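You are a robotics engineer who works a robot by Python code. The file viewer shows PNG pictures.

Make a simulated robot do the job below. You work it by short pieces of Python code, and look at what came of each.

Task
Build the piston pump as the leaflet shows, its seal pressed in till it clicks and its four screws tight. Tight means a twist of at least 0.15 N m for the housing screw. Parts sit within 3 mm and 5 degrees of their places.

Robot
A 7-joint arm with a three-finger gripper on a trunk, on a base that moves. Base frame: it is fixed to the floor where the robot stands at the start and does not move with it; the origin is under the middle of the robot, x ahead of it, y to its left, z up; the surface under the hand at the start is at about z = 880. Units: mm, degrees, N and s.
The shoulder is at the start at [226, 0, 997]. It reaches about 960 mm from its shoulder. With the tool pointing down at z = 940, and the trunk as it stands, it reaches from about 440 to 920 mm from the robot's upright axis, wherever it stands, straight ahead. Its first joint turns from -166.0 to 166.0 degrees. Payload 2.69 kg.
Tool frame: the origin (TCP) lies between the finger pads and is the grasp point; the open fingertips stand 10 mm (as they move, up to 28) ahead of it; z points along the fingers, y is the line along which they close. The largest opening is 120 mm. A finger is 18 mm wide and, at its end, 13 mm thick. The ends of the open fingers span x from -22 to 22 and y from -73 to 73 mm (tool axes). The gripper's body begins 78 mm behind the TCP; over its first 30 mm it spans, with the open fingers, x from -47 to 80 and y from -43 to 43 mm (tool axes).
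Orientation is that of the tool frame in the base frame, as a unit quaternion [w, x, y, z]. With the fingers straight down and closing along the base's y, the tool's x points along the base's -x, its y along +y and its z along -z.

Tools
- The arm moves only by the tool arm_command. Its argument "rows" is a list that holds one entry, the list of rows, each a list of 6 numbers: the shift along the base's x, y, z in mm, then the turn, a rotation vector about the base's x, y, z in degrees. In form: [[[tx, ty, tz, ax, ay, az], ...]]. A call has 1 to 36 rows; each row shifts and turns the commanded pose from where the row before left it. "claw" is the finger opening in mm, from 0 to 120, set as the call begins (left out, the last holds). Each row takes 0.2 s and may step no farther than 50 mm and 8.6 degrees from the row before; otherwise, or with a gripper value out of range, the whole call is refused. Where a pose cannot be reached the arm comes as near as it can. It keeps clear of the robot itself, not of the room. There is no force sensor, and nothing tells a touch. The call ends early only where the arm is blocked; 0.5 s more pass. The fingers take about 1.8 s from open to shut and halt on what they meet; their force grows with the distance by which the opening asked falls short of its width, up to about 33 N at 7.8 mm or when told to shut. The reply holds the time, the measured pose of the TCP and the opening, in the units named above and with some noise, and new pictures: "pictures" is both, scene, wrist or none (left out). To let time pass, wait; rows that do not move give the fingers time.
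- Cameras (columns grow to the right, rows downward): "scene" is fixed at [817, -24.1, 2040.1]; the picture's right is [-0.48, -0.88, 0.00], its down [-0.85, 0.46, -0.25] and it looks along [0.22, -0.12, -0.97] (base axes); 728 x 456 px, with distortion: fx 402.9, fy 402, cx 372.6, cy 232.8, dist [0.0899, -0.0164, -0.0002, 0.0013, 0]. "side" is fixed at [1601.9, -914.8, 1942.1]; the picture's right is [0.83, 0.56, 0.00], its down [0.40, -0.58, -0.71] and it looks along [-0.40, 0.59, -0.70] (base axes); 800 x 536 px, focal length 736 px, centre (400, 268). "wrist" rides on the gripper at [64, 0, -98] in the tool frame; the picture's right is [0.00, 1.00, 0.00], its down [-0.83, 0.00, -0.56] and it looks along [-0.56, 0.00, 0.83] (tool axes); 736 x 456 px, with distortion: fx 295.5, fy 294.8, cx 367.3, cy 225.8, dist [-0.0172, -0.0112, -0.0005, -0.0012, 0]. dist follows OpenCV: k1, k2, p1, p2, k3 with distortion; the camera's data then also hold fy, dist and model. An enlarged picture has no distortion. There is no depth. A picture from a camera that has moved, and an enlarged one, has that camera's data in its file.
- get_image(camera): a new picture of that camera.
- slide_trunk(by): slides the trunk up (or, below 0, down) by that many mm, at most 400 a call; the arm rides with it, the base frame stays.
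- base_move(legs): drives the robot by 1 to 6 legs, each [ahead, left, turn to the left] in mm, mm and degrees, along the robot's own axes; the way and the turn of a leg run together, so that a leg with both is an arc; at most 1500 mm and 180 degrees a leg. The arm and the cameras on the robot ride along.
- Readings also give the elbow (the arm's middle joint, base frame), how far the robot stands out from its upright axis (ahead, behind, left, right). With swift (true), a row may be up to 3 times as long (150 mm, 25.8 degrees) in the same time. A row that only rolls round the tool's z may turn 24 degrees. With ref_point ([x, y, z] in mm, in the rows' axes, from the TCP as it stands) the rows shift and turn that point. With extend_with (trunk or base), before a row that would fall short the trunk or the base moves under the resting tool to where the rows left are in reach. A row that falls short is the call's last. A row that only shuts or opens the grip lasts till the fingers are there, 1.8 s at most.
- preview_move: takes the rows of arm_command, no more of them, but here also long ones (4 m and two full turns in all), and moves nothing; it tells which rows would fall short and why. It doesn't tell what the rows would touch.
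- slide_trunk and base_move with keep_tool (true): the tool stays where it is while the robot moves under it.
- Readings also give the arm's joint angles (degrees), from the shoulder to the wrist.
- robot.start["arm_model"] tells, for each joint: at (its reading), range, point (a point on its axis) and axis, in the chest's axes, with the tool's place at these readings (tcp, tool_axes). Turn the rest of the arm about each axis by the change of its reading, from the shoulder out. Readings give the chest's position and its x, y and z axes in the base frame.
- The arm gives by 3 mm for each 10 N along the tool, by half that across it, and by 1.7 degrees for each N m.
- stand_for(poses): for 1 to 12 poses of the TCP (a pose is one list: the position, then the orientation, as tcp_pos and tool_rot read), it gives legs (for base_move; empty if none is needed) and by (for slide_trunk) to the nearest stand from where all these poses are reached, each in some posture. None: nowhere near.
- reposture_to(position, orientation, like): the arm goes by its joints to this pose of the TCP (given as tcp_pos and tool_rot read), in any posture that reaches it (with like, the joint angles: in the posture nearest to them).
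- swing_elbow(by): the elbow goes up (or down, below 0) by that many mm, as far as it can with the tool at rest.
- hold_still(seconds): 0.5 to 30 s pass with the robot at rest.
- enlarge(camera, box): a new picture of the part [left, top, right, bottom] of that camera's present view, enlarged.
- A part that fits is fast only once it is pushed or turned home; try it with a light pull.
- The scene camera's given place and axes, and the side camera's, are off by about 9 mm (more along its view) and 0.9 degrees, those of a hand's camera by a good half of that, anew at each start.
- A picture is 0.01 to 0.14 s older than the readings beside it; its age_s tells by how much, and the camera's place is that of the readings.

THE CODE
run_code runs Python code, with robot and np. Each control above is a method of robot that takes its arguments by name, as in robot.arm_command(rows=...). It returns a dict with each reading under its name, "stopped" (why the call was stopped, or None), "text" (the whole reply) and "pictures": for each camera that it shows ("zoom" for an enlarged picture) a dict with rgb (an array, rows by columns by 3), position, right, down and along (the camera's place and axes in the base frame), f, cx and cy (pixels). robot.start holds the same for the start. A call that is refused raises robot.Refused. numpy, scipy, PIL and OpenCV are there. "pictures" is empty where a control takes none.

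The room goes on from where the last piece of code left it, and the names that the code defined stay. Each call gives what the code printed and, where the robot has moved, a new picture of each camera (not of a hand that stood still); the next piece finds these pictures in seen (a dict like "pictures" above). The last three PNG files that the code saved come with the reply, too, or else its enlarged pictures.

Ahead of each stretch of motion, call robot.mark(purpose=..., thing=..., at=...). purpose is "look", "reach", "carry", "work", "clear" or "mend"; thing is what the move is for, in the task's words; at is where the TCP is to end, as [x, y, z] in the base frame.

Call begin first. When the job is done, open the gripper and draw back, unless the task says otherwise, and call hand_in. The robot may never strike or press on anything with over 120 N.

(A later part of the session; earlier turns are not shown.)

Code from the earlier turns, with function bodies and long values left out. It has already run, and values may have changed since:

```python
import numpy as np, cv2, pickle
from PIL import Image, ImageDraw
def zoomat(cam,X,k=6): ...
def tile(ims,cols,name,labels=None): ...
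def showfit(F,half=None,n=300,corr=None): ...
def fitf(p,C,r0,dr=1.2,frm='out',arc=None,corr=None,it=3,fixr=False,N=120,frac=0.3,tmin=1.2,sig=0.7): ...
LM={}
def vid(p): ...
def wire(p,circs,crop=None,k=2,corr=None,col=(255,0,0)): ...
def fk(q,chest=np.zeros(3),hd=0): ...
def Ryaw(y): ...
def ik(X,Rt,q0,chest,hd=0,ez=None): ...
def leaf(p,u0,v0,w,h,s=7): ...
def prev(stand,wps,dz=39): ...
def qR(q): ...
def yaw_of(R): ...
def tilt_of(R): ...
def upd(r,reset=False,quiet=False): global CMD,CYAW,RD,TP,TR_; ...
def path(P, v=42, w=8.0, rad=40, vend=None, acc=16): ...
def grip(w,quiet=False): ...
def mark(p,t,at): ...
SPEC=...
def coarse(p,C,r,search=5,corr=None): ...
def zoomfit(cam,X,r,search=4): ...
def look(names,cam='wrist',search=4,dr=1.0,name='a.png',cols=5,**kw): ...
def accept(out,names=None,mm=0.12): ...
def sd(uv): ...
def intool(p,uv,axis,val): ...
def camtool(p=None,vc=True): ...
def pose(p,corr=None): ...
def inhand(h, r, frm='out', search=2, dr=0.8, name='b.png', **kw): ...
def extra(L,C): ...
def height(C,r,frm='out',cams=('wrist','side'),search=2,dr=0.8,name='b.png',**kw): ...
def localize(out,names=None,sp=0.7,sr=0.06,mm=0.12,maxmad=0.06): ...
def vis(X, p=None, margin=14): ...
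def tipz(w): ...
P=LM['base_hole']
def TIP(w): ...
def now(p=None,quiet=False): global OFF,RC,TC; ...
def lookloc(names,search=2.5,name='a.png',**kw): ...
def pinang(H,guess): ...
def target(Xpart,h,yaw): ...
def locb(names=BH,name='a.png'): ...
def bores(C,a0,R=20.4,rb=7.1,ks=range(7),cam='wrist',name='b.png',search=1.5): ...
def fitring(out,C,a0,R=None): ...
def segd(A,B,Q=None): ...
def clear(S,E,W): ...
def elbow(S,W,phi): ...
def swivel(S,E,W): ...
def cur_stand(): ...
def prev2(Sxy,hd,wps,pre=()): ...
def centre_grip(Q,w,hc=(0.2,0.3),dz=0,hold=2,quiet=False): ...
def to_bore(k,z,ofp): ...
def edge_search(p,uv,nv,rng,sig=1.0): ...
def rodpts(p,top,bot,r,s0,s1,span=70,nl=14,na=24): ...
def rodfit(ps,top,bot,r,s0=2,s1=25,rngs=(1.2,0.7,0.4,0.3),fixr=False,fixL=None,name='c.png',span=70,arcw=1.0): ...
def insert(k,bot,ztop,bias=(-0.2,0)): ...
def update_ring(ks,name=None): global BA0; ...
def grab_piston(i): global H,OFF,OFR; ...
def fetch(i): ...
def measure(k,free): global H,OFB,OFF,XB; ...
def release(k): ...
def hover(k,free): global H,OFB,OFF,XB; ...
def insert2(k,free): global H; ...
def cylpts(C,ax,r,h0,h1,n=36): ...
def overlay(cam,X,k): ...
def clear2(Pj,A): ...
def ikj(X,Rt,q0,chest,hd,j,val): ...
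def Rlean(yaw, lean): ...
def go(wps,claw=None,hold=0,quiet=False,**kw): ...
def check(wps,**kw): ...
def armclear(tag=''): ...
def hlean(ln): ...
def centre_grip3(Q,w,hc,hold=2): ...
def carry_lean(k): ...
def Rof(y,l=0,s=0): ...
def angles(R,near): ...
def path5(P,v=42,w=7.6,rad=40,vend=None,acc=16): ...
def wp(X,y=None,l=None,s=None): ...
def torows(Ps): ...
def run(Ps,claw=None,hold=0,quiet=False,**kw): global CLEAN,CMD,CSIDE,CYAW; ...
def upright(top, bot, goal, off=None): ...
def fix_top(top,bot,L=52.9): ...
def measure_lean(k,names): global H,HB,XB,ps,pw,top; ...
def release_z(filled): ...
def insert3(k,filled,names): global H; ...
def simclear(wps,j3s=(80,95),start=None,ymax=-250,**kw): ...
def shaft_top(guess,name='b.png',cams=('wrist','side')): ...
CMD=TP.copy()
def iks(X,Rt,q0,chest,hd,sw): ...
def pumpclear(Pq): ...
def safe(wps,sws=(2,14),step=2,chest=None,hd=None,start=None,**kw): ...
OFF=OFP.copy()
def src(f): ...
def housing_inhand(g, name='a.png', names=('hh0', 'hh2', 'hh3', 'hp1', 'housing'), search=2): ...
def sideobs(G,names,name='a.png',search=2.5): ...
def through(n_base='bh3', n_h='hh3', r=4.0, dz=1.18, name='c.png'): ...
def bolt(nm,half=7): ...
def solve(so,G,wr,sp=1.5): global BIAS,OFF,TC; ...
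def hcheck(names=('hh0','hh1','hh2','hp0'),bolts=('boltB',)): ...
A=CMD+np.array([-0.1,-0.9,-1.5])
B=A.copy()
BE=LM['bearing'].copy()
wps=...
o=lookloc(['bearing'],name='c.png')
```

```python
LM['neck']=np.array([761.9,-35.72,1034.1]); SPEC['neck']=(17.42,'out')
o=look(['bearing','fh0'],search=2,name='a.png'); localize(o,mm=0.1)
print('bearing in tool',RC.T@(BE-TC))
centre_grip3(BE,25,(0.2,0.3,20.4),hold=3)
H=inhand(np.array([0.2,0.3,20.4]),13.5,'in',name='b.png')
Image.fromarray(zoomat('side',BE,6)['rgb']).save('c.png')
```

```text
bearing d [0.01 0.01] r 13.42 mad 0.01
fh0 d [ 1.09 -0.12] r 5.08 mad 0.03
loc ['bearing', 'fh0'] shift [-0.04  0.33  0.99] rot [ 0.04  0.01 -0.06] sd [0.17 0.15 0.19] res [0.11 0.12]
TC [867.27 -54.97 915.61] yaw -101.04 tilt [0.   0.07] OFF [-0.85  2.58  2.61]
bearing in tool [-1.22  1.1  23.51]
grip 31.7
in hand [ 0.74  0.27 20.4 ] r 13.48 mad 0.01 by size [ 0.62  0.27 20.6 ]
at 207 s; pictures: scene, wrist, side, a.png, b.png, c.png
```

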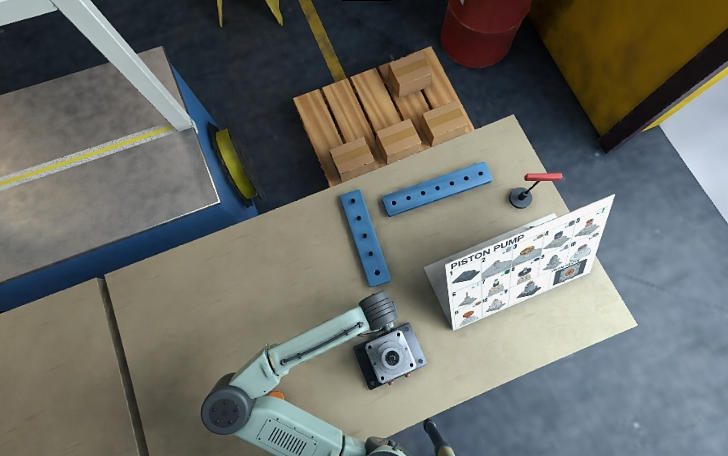

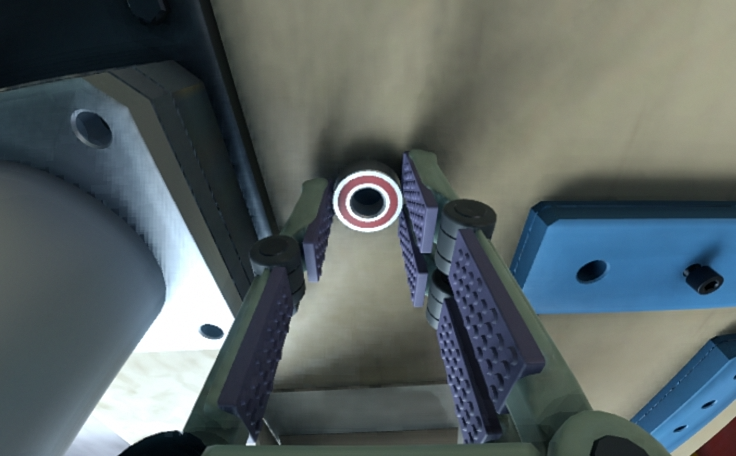

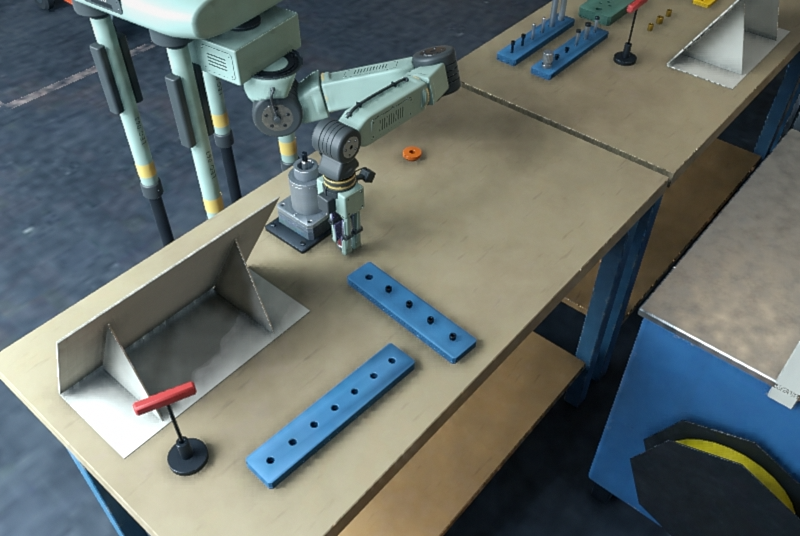

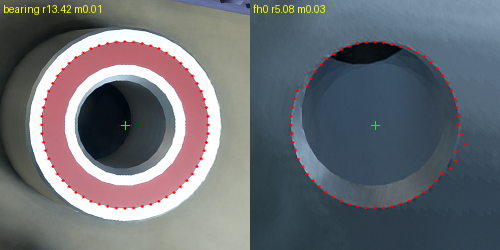

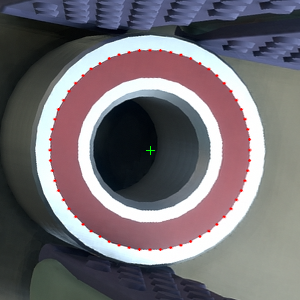

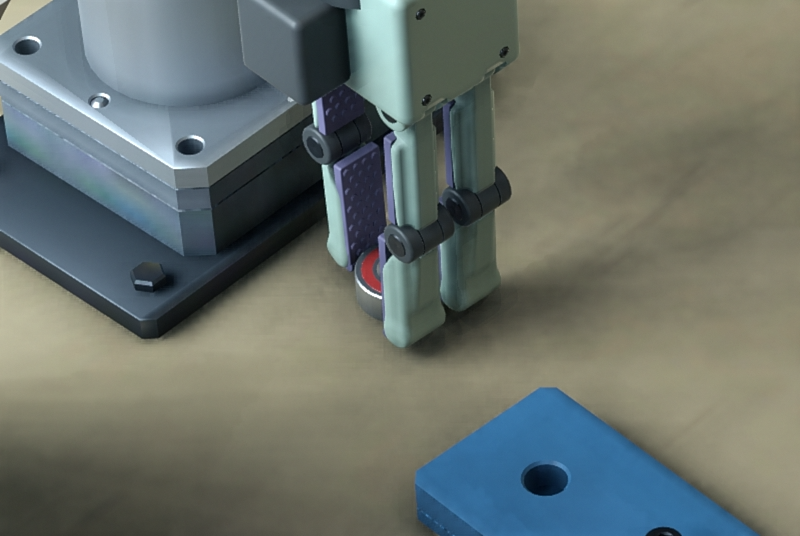

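```python
H=np.array([0.5,0.27,20.8])
mark('carry','bearing',[P[0],P[1],1062])
T=np.array([P[0],P[1],1102.0])-Rof(-45.3)@np.array([H[0],H[1],0])-np.array([0.5,1.1,0.8])
wps=[wp([CMD[0],CMD[1],1030],-101),wp([CMD[0]-4,CMD[1],1112],-85),wp([T[0],T[1],1108],-45.5),wp(T,-45.5)]
go(wps,rad=[20,35,4,4]); now()
o=look(['fh0','fh3','neck'],search=2,name='a.png'); localize(o,mm=0.1)
h=inhand(H,13.5,'in',name='b.png')
Cb=height(TC+RC@h,13.5,'in',name='b.png'); print('in tool',RC.T@(Cb-TC))
Image.fromarray(zoomat('side',[762,-35,1060],6)['rgb']).save('c.png')
```

```text
t 210.4 tcp [ 760.1  -34.5 1100.8] yaw -45.65 tilt [ 0.36 -0.03] | err [-1.43  2.78 -0.4 ] -0.15 | grip 31.7 elbow [801.9, 305.3, 1221.2] q [-44.5, 116.5, 42.5, 127.7, -141.1, -104.5, -55.7] chest [469.4, 100.5, 1035.9] 
fh0 d [-0.21  1.75] r 5.18 mad 0.02
fh3 d [-0.72  1.55] r 5.19 mad 0.01
neck d [-0.22  1.26] r 17.58 mad 0.03
loc ['fh0', 'fh3', 'neck'] shift [ 0.6  -1.46 -1.27] rot [-0.04 -0.04  0.04] sd [0.2 0.2 0.4] res [0.1  0.1  0.03]
TC [ 761.19  -36.49 1101.46] yaw -45.69 tilt [0.29 0.03] OFF [-0.33  0.79  0.26]
in hand [ 0.48  0.29 20.8 ] r 13.54 mad 0.02 by size [ 0.68  0.29 20.45]
centre [ 761.24  -36.06 1080.42] miss [0.06 0.06] r [np.float64(13.54), np.float64(13.36)] mad [0.02, 0.06]
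in tool [ 0.34  0.24 21.04]
at 210 s; pictures: scene, wrist, side, a.png, b.png, c.png
```

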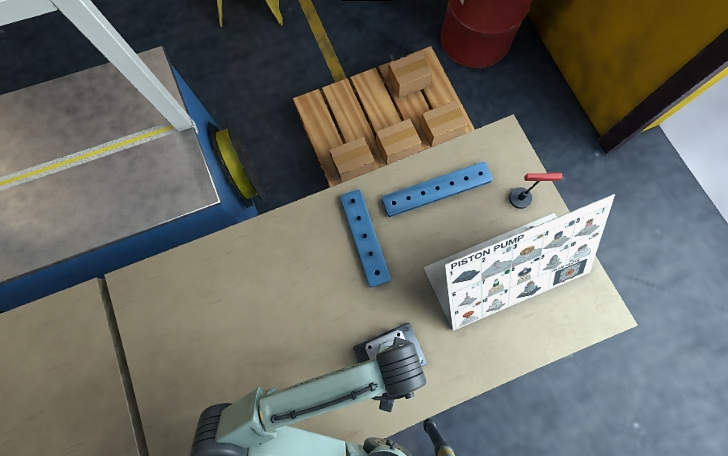

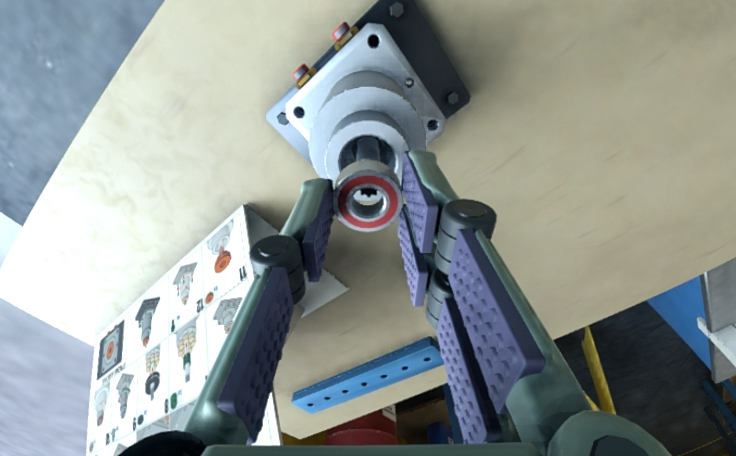

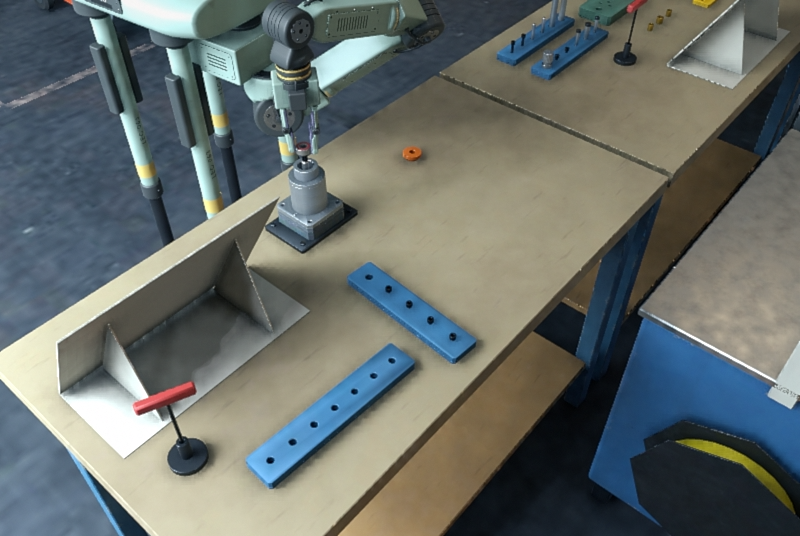

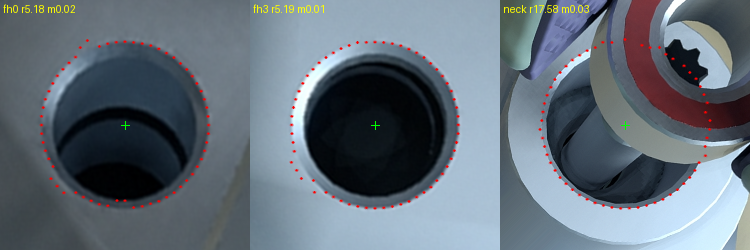

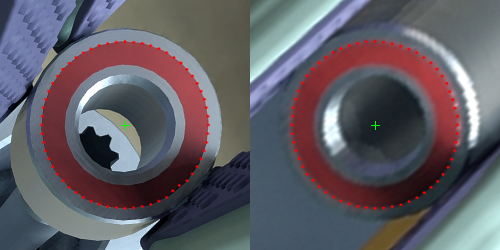

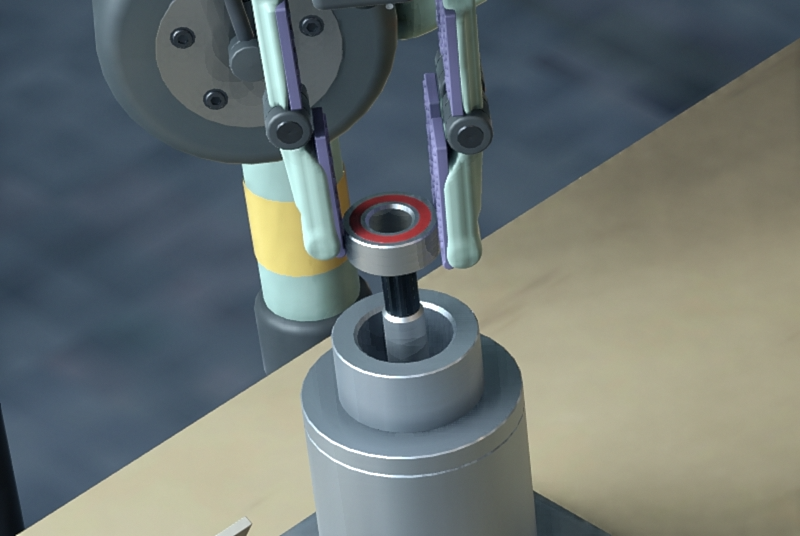

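```python
H=np.array([0.38,0.26,20.95])
A=CMD+np.array([0.65,0.35,-2]); B=A.copy(); B[2]=CMD[2]-24.5
go([wp(A),wp(B)],v=8,rad=1,vend=4); now()
def bcheck(h,r,frm,names=('fh0','fh3','fh2')):
    o=look(list(names),search=2,name='a.png'); localize(o,mm=0.1)
    Cb=height(TC+RC@h,r,frm,name='b.png'); print('in tool',RC.T@(Cb-TC),'off axis',Cb-LM['neck'])
    Image.fromarray(zoomat('side',[762,-35,1040],6)['rgb']).save('c.png'); return Cb
Cb=bcheck(H,13.5,'in')
```

```text
t 211.6 tcp [ 759.9  -33.9 1076.2] yaw -45.18 tilt [ 0.21 -0.09] | err [-2.28  3.03 -0.5 ] 0.32 | grip 31.7 elbow [806.2, 310.4, 1211.6] q [-45.1, 114.7, 44.3, 131.3, -139.3, -102.3, -56.6] chest [469.4, 100.6, 1036.0] 
fh0 d [-0.29 -0.47] r 5.15 mad 0.01
fh3 d [-0.16 -0.73] r 5.15 mad 0.01
fh2 d [-0.04 -0.87] r 4.90 mad 0.08
loc ['fh0', 'fh3'] shift [0.12 0.57 0.31] rot [ 0.01 -0.01  0.05] sd [0.26 0.29 0.35] res [0.09 0.11]
TC [ 761.47  -34.54 1077.03] yaw -45.22 tilt [ 0.19 -0.11] OFF [-0.7   2.39  0.33]
centre [ 761.32  -34.17 1056.16] miss [0.15 0.15] r [np.float64(13.56), np.float64(13.38)] mad [0.02, 0.06]
in tool [ 0.45  0.13 20.86] off axis [-0.58  1.55 22.06]
at 212 s; pictures: scene, wrist, side, a.png, b.png, c.png
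```

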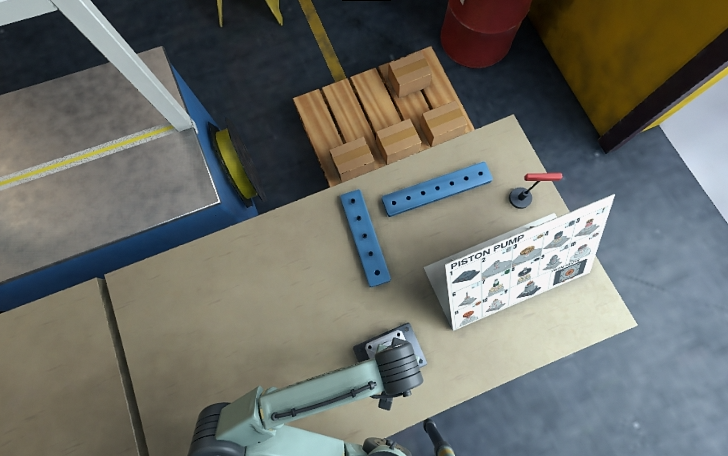

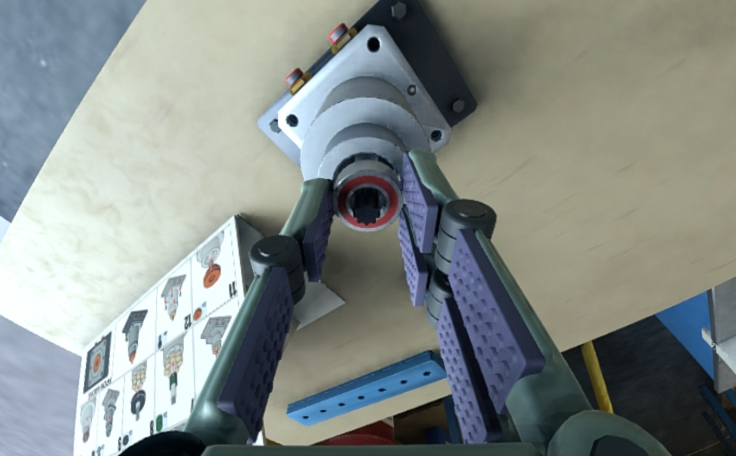

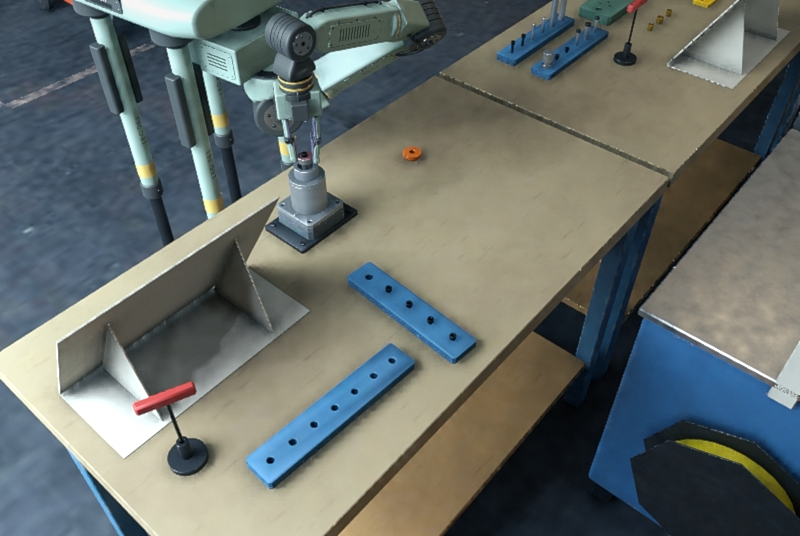

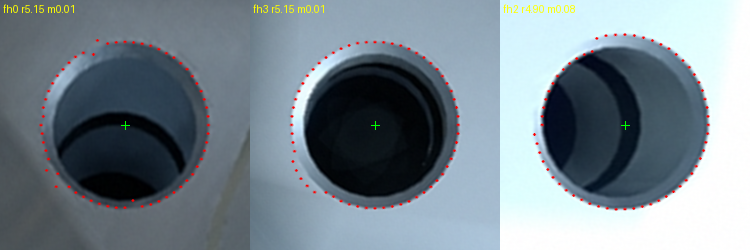

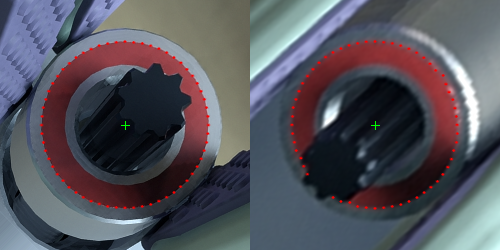

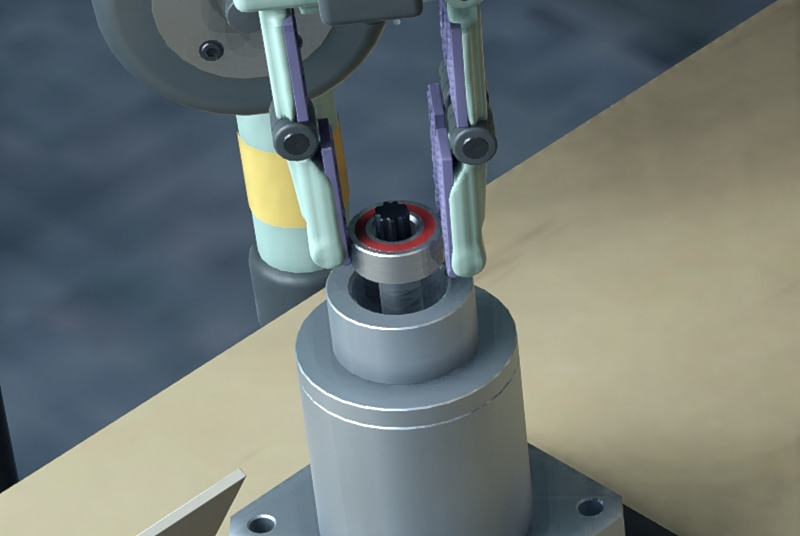

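```python
A=CMD+np.array([0.5,-1.2,-1.0]); B=A.copy(); B[2]=CMD[2]-15.0
go([wp(A),wp(B)],v=3.5,rad=0.5,vend=2.5); now()
Cb=bcheck(H,13.5,'in',names=('fh0','fh3'))
```

```text
t 212.9 tcp [ 761.9  -33.9 1061.3] yaw -45.28 tilt [ 0.11 -0.04] | err [-0.78  4.23 -0.4 ] 0.22 | grip 31.7 elbow [810.1, 311.8, 1205.5] q [-44.9, 113.9, 46.1, 133.0, -137.8, -100.9, -56.8] chest [469.2, 100.7, 1036.0] 
fh0 d [-0.88  0.79] r 5.15 mad 0.02
fh3 d [-0.67  0.61] r 5.15 mad 0.01
loc ['fh0', 'fh3'] shift [ 0.57 -0.6   0.49] rot [-0.02 -0.01  0.03] sd [0.24 0.29 0.34] res [0.07 0.05]
TC [ 762.44  -36.05 1062.44] yaw -45.25 tilt [0.08 0.02] OFF [-0.23  2.09  0.74]
centre [ 762.34  -35.64 1041.45] miss [0.09 0.09] r [np.float64(13.55), np.float64(13.39)] mad [0.02, 0.06]
in tool [ 0.38  0.19 20.99] off axis [0.44 0.08 7.35]
at 213 s; pictures: scene, wrist, side, a.png, b.png, c.png
```

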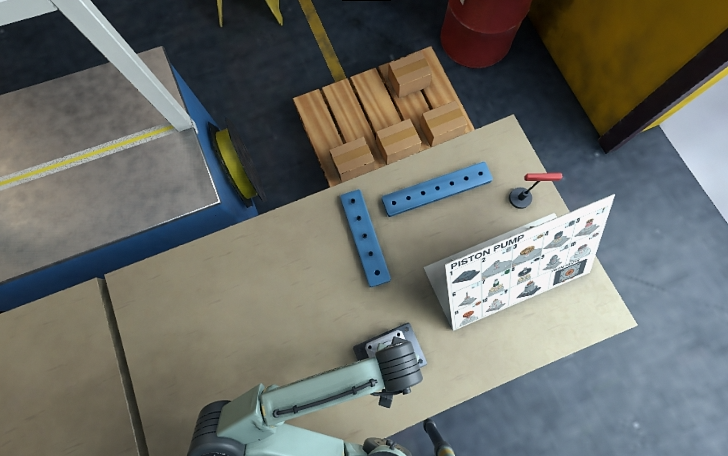

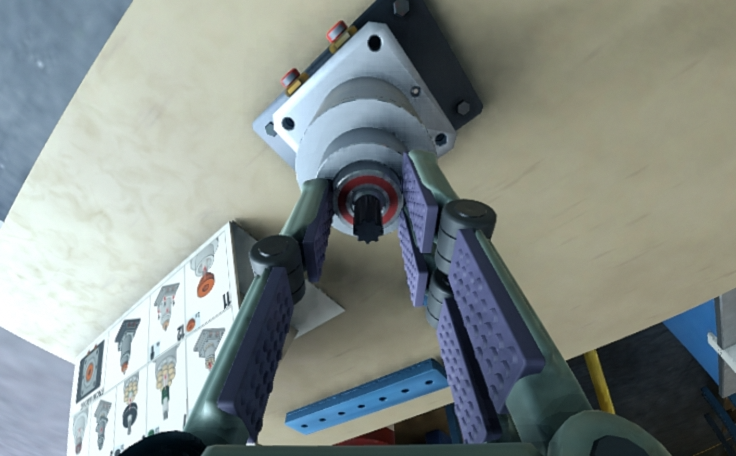

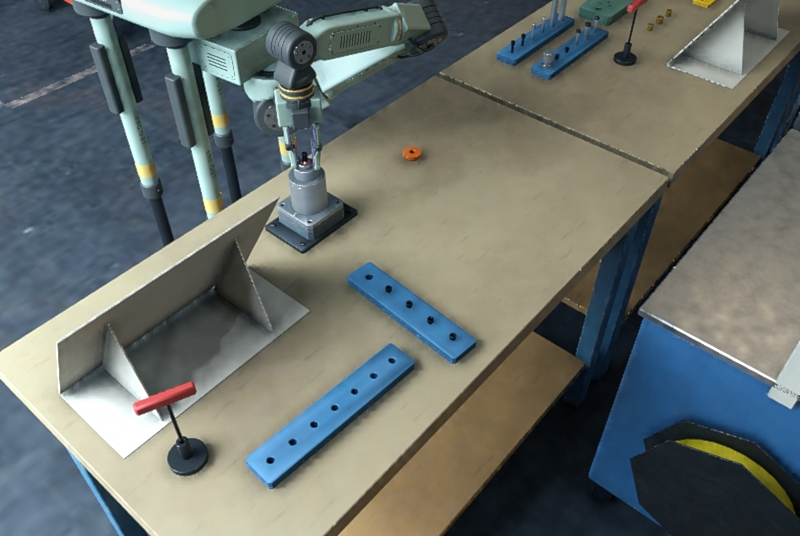

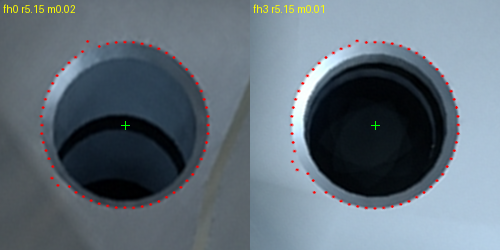

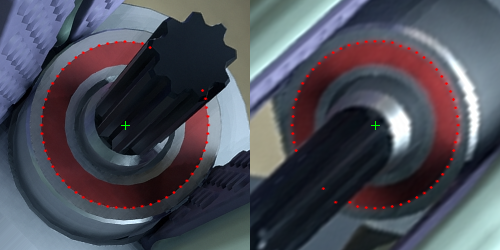

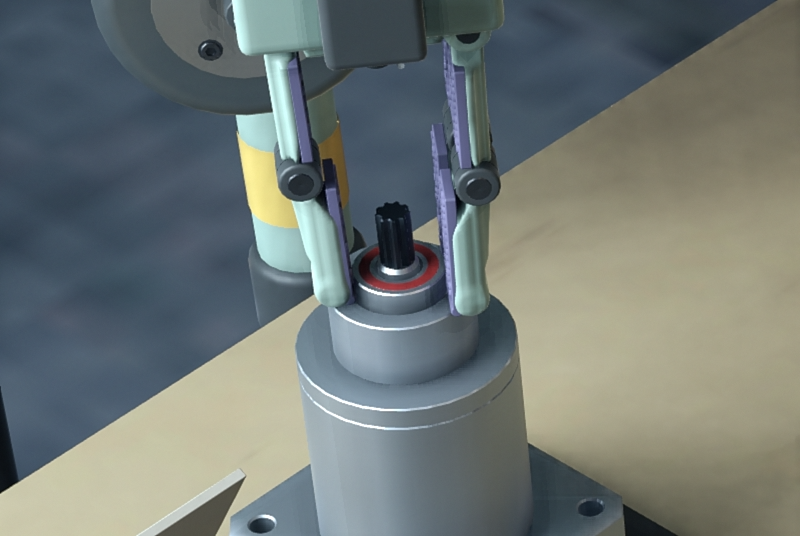

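```python
mark('clear','bearing',[P[0],P[1],1097])
grip(42,quiet=True)
go([wp([CMD[0],CMD[1],1096])],claw=58,quiet=True); now()
o=look(['fh0','fh3','neck'],search=2,name='a.png'); localize(o,mm=0.1)
p=zoomat('wrist',LM['neck']-[0,0,5],6)
N=LM['neck']
Image.fromarray(wire(p,[(N,17.42),(N-[0,0,10],13.5)],k=1)).save('b.png')
p=zoomat('side',N,6); Image.fromarray(p['rgb']).save('c.png')
```

```text
fh0 d [-0.11  0.83] r 5.15 mad 0.02
fh3 d [0.05 0.7 ] r 5.15 mad 0.01
neck d [-0.17  1.11] r 17.36 mad 0.02
loc ['fh0', 'fh3', 'neck'] shift [-0.02 -0.84  0.77] rot [ 0.02 -0.01  0.01] sd [0.2  0.2  0.35] res [0.04 0.07 0.09]
TC [ 761.68  -37.22 1098.2 ] yaw -45.28 tilt [0.09 0.04] OFF [-0.99  0.91  2.2 ]
at 214 s; pictures: scene, wrist, side, a.png, b.png, c.png
```

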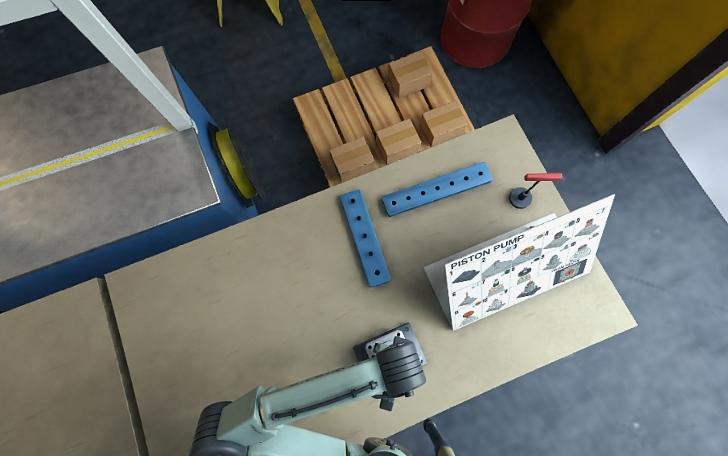

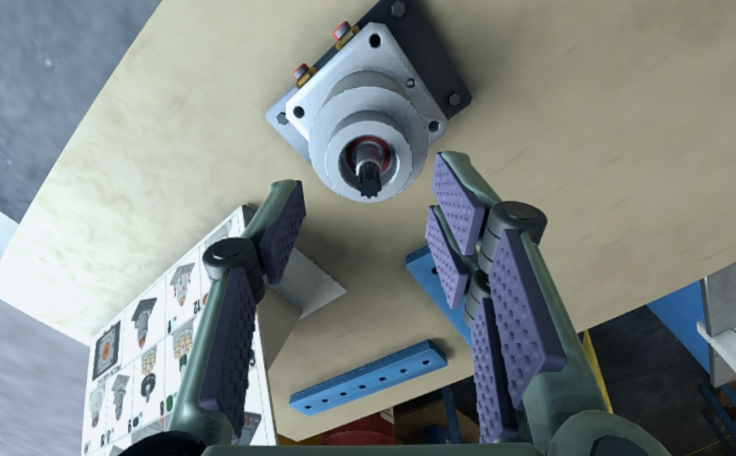

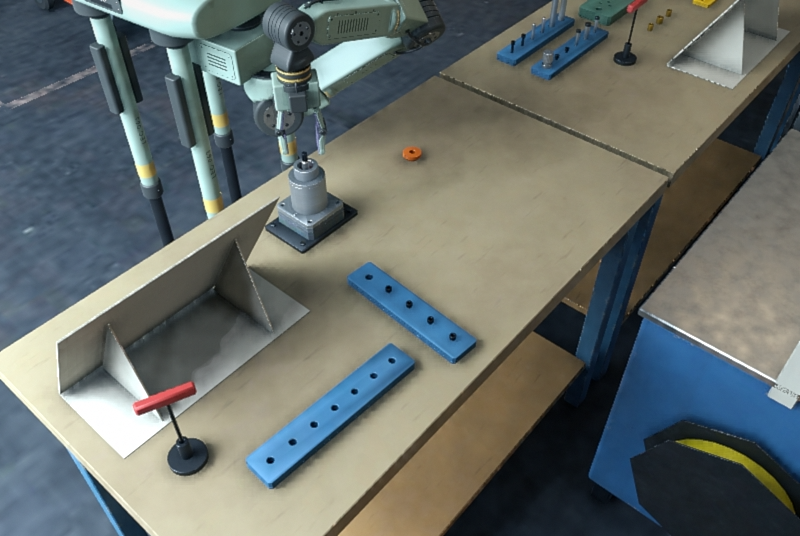

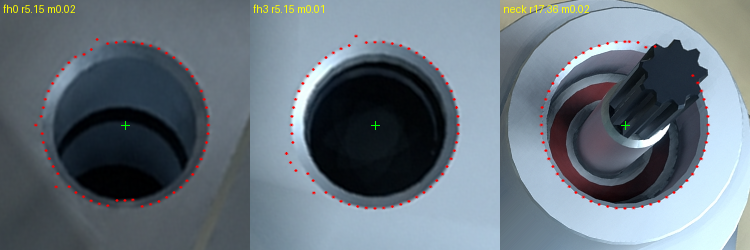

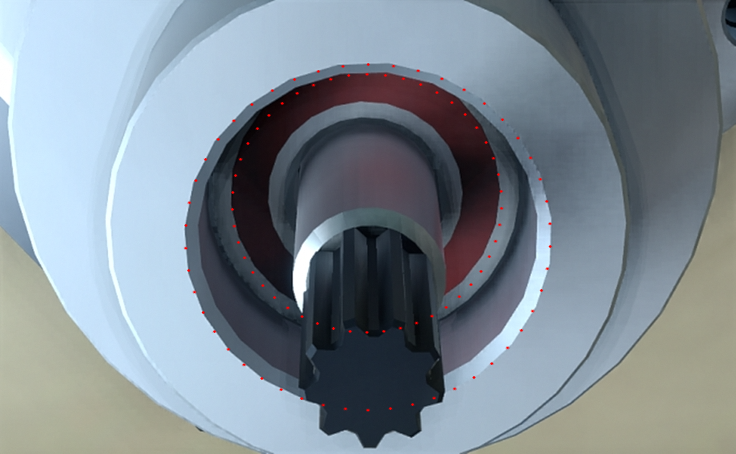

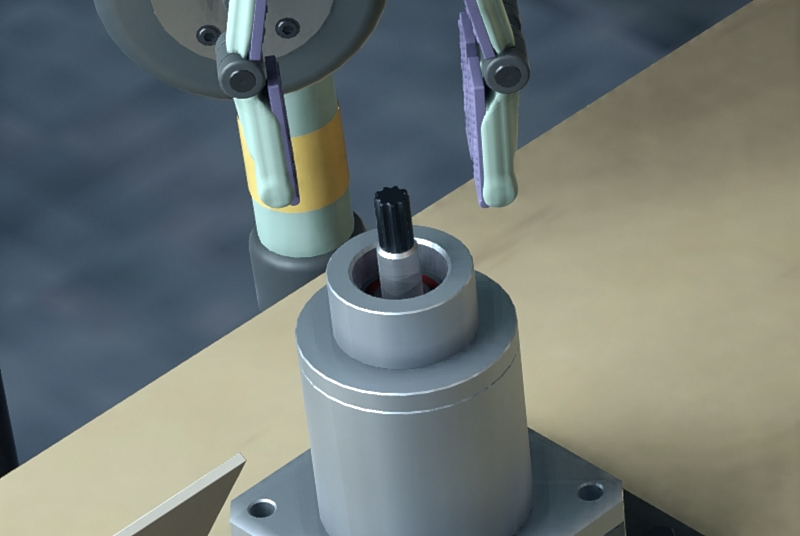

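```python
SE=LM['seal'].copy()
wps=[wp([CMD[0]+8,CMD[1]+50,1100]),wp([SE[0],SE[1]-2,990]),wp([SE[0],SE[1]-2,917])]
safe(wps,rad=[30,50,10])
p=zoomat('side',SE,6); Image.fromarray(p['rgb']).save('c.png')
o=look(['seal'],cam='side',name='a.png')
```

```text
13 rows; (arm-leaflet, arm-pump, hand-leaflet) [(201, 171, 185), (201, 185, 185)] every row is in reach
seal d [ 0.18 -0.11] r 7.71 mad 0.06
at 214 s; pictures: scene, wrist, side, c.png, a.png
```

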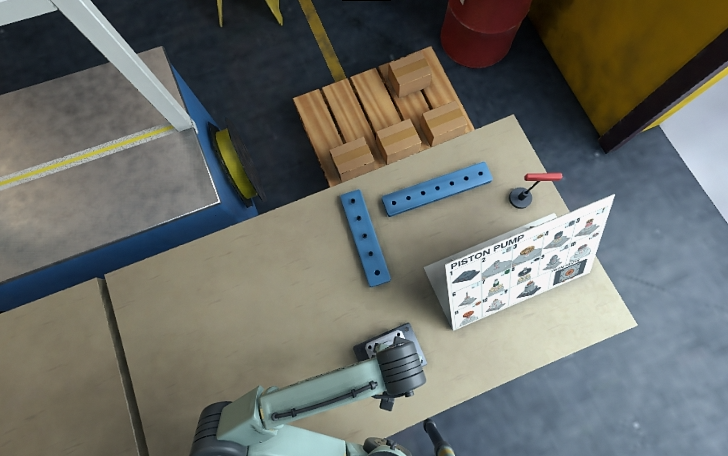

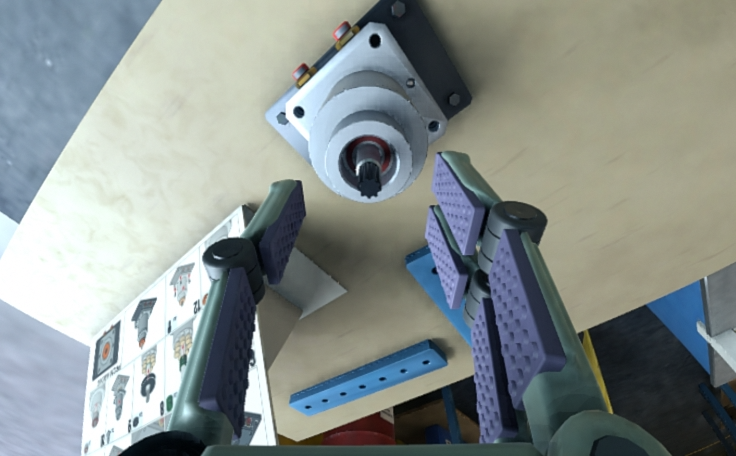

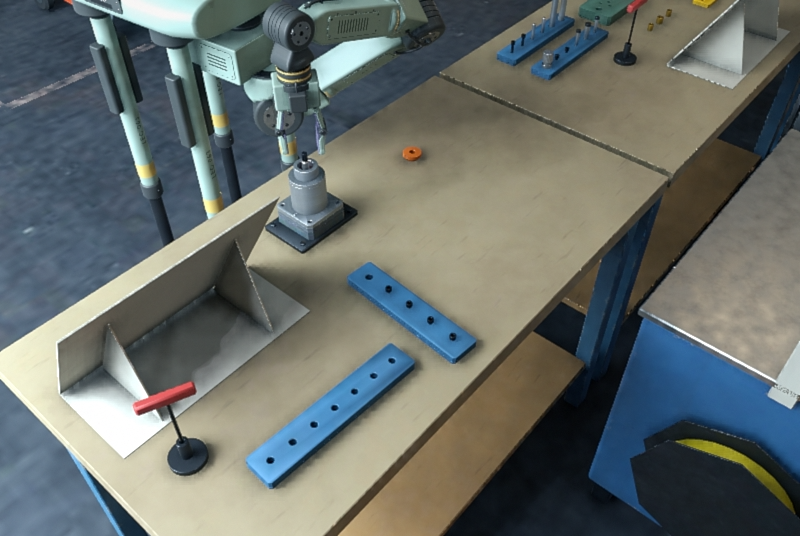

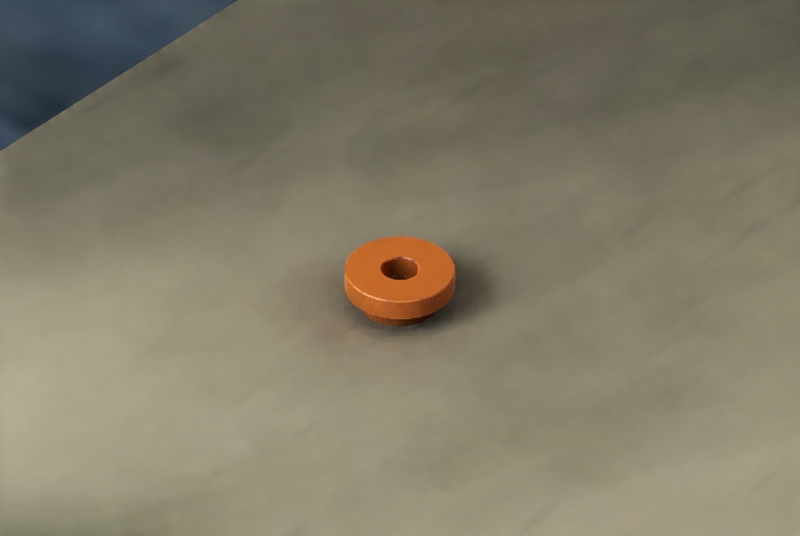

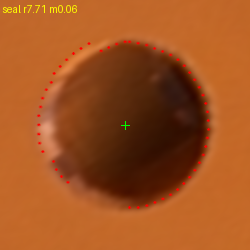

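```python
mark('reach','seal',[SE[0],SE[1],917])
wps=[wp([CMD[0]+10,CMD[1]+70,1100]),wp([SE[0],SE[1]-2,990]),wp([SE[0],SE[1]-2,917])]
go(wps,rad=[30,50,10]); now()
o=look(['seal'],name='a.png'); 
localize(o,mm=0.1)
X=SE.copy(); p=zoomfit('wrist',X,22.5,2); F=fitf(p,X,22.3,1.5,'out',frac=0.15,tmin=0.8,sig=1.0); print(F['C'],F['r'],F['mad']); Image.fromarray(showfit(F,n=400)).save('b.png')
print('seal in tool',RC.T@(SE-TC))
Image.fromarray(zoomat('side',SE,6)['rgb']).save('c.png')
```

```text
t 217.5 tcp [810.4 280.2 917.8] yaw -45.28 tilt [ 0.11 -0.04] | err [-1.26  1.78  0.8 ] 0.22 | grip 57.7 elbow [492.5, 445.8, 1111.2] q [-107.3, 100.3, 70.9, 138.0, -111.0, -94.7, 12.4] chest [468.1, 99.6, 1035.6] 
seal d [-0.21 -0.23] r 7.93 mad 0.01
loc ['seal'] shift [ 0.2   0.21 -0.  ] rot [0. 0. 0.] sd [0.17 0.17 0.7 ] res [0.01]
TC [810.97 279.79 918.41] yaw -45.32 tilt [-0.05 -0.02] OFF [-0.69  1.37  1.41]
[811.41 280.65 897.15] 22.056091268023224 0.03188789668639025
seal in tool [-0.04  0.95 21.26]
at 217 s; pictures: scene, wrist, side, a.png, b.png, c.png
```

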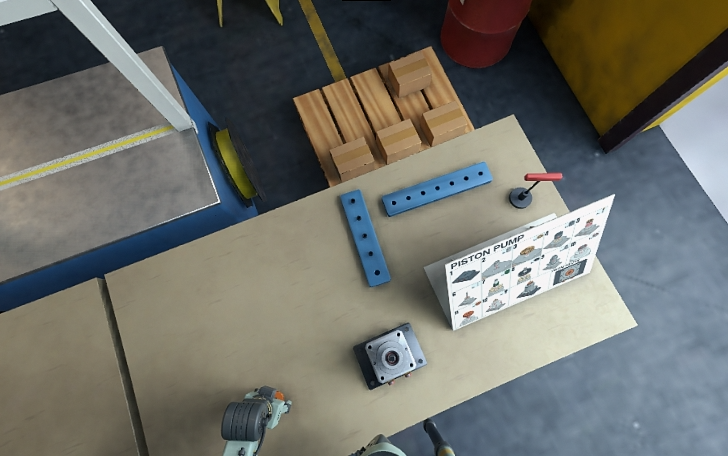

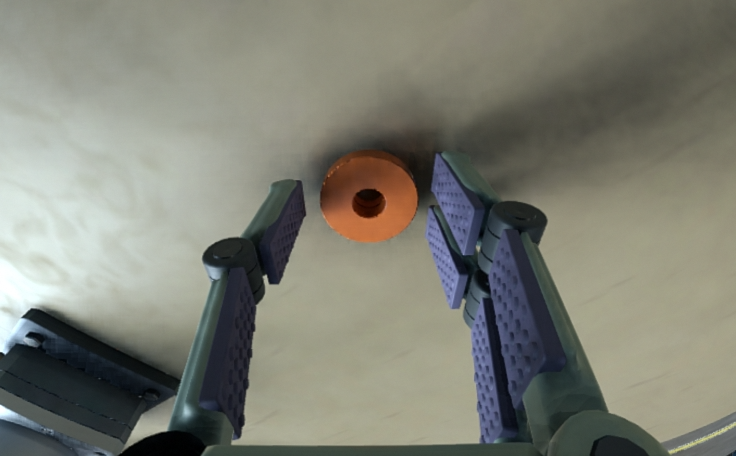

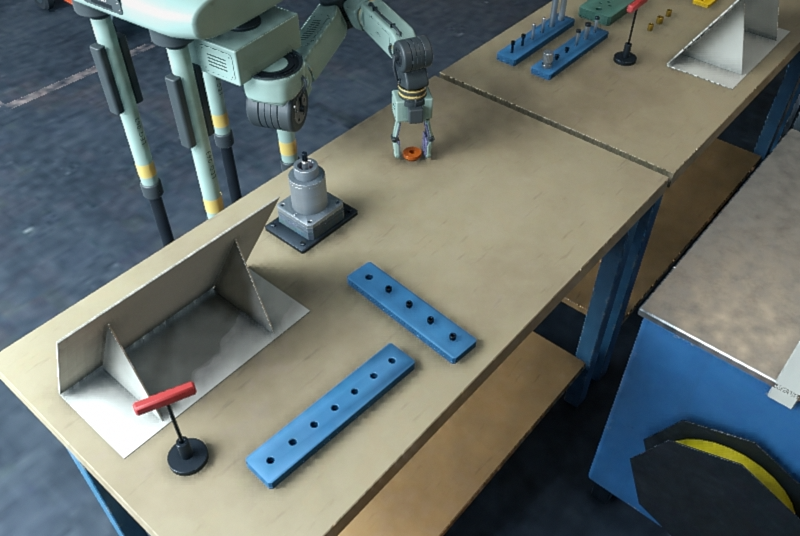

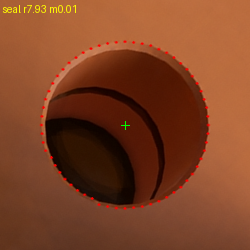

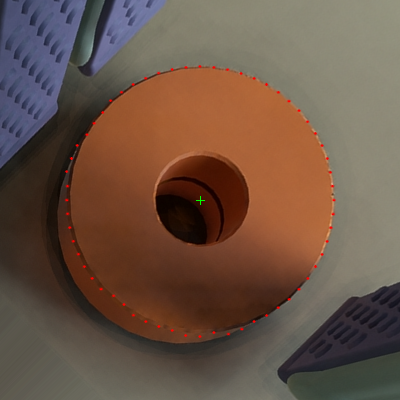

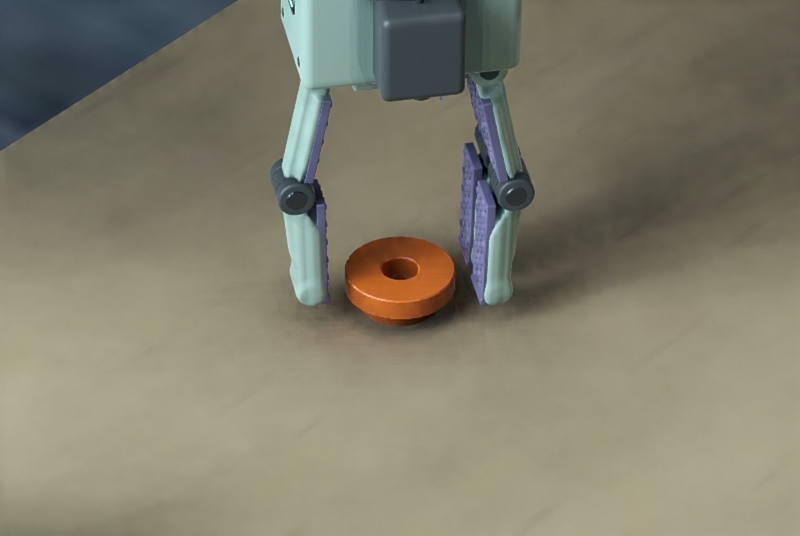

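```python
centre_grip3(SE,35,(0.2,0.3,20.4),hold=3)
H=inhand(np.array([0.2,0.3,19.9]),7.9,'out',name='b.png')
assert 41<RD['grip_width']<46
mark('carry','seal',[P[0],P[1],1062])
T=np.array([P[0],P[1],1105.5])-Rof(-45.3)@np.array([H[0],H[1],0])-np.array([-0.3,1.7,0.8])
wps=[wp([CMD[0],CMD[1],980]),wp([T[0]+14,T[1]+90,1113]),wp([T[0],T[1],1112]),wp(T)]
go(wps,rad=[40,40,4,4]); now()
Cb=bcheck(H,7.9,'out',names=('fh0','fh3'))
```

```text
grip 43.6
in hand [ 0.19  0.2  19.9 ] r 7.90 mad 0.01 by size [ 0.2   0.2  19.88]
t 221.6 tcp [ 760.3  -34.4 1105. ] yaw -45.28 tilt [0. 0.] | err [-1.86  3.21  0.3 ] 0.22 | grip 43.6 elbow [795.5, 306.1, 1229.2] q [-46.3, 118.1, 42.5, 127.2, -142.2, -103.5, -54.3] chest [469.5, 99.0, 1038.1] 
fh0 d [0.24 0.26] r 5.17 mad 0.01
fh3 d [0.05 0.14] r 5.18 mad 0.01
loc ['fh0', 'fh3'] shift [-0.03 -0.16 -0.4 ] rot [ 0.   -0.02  0.02] sd [0.28 0.31 0.38] res [0.06 0.05]
TC [ 760.75  -36.07 1105.38] yaw -45.24 tilt [0.04 0.13] OFF [-1.41  1.54  0.68]
centre [ 760.73  -35.68 1085.73] miss [0.01 0.01] r [np.float64(7.9), np.float64(7.79)] mad [0.01, 0.05]
in tool [ 0.27  0.22 19.65] off axis [-1.17  0.04 51.63]
at 222 s; pictures: scene, wrist, side, a.png, b.png, c.png
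```

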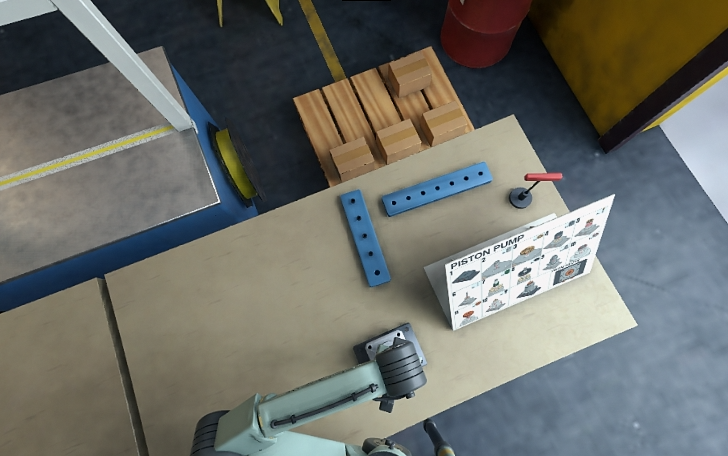

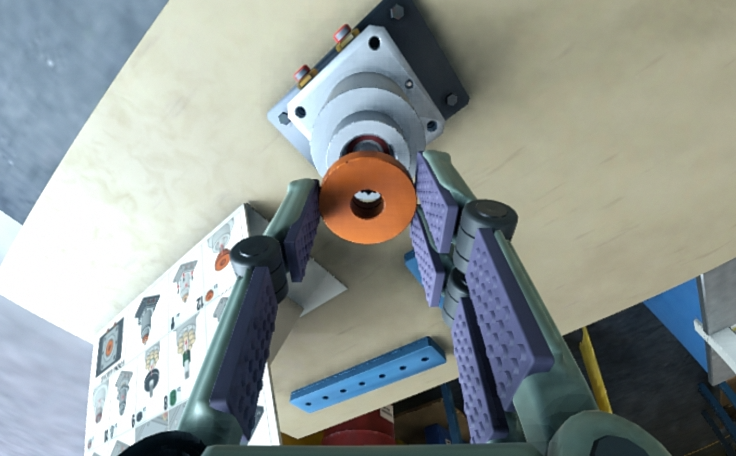

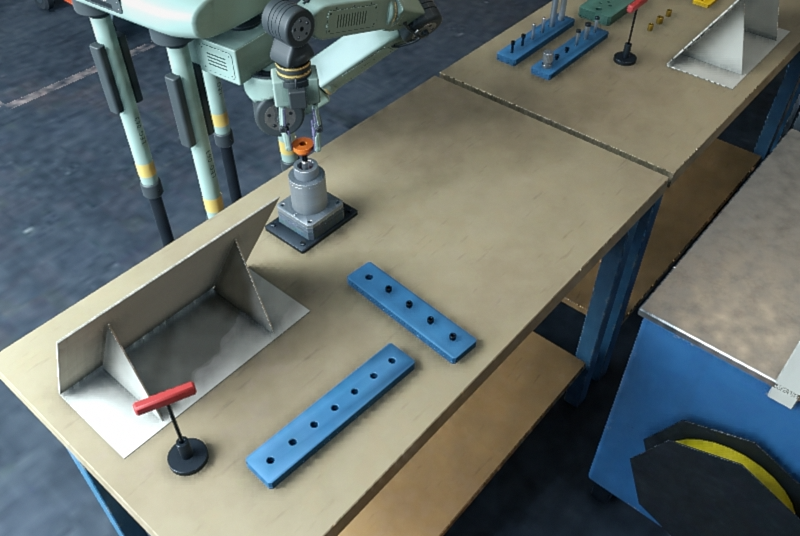

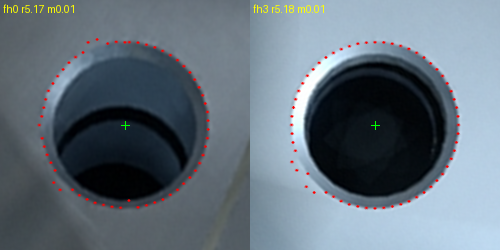

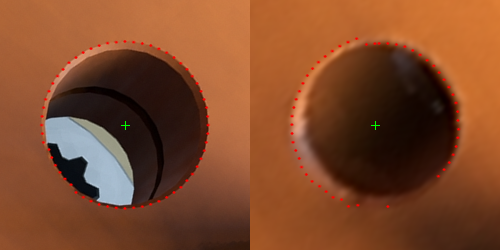

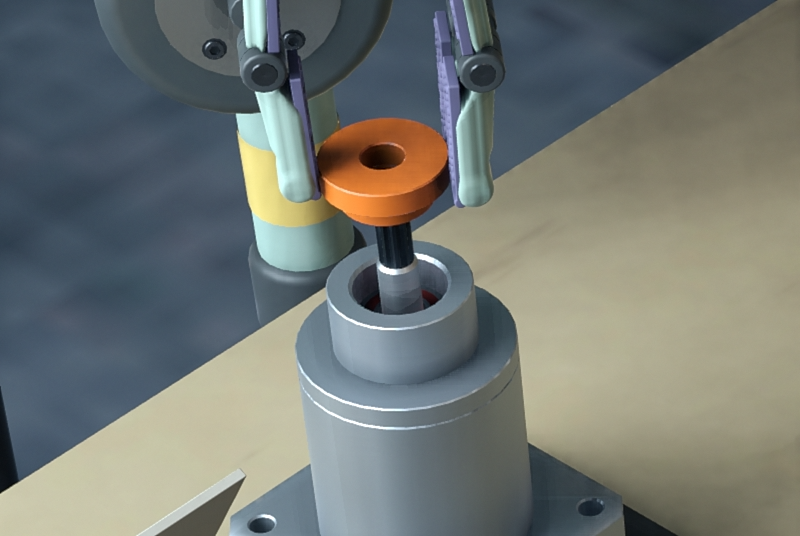

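```python
H=np.array([0.25,0.21,19.75])
A=CMD+np.array([0.9,-0.4,-2]); B=A.copy(); B[2]=CMD[2]-24.7
go([wp(A),wp(B)],v=8,rad=1,vend=4); now()
Cb=bcheck(H,7.9,'out',names=('fh0','fh3'))
def sealpos(h=None,name='b.png'):
    # outer rim of the disc's top, in both cameras
    X=TC+RC@(H if h is None else h); Fs=[]
    for cam in ('wrist','side'):
        p=zoomfit(cam,X,22,2); Fs.append(fitf(p,X,21.5,1.2,'in',frac=0.15,tmin=0.8,sig=1.0 if cam=='wrist' else 0.7))
    print([(F['C'].round(2),round(F['r'],2),round(F['mad'],2)) for F in Fs]); tile([showfit(F,n=400) for F in Fs],2,name); return Fs
Fs=sealpos(name='a.png')
```

```text
t 222.9 tcp [ 762.6  -35.7 1080.6] yaw -45.28 tilt [0. 0.] | err [-0.46  2.31  0.6 ] 0.22 | grip 43.6 elbow [798.5, 311.0, 1221.1] q [-46.3, 116.6, 44.9, 130.4, -140.0, -101.2, -54.7] chest [469.4, 99.0, 1038.0] 
fh0 d [-1.15  0.84] r 5.16 mad 0.01
fh3 d [-1.1   0.69] r 5.16 mad 0.01
loc ['fh0', 'fh3'] shift [ 0.96 -0.66  0.16] rot [-0.03 -0.01  0.03] sd [0.26 0.31 0.36] res [0.06 0.05]
TC [ 762.86  -36.83 1081.08] yaw -45.24 tilt [0.04 0.04] OFF [-0.2   1.18  1.08]
centre [ 762.73  -36.61 1061.41] miss [0.16 0.16] r [np.float64(7.89), np.float64(7.65)] mad [0.01, 0.05]
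in tool [ 0.25  0.05 19.67] off axis [ 0.83 -0.89 27.31]
[(array([ 762.89,  -36.58, 1061.33]), np.float64(21.57), 0.03), (array([ 762.58,  -36.55, 1061.33]), np.float64(21.52), 0.04)]
at 223 s; pictures: scene, wrist, side, b.png, c.png, a.png
```

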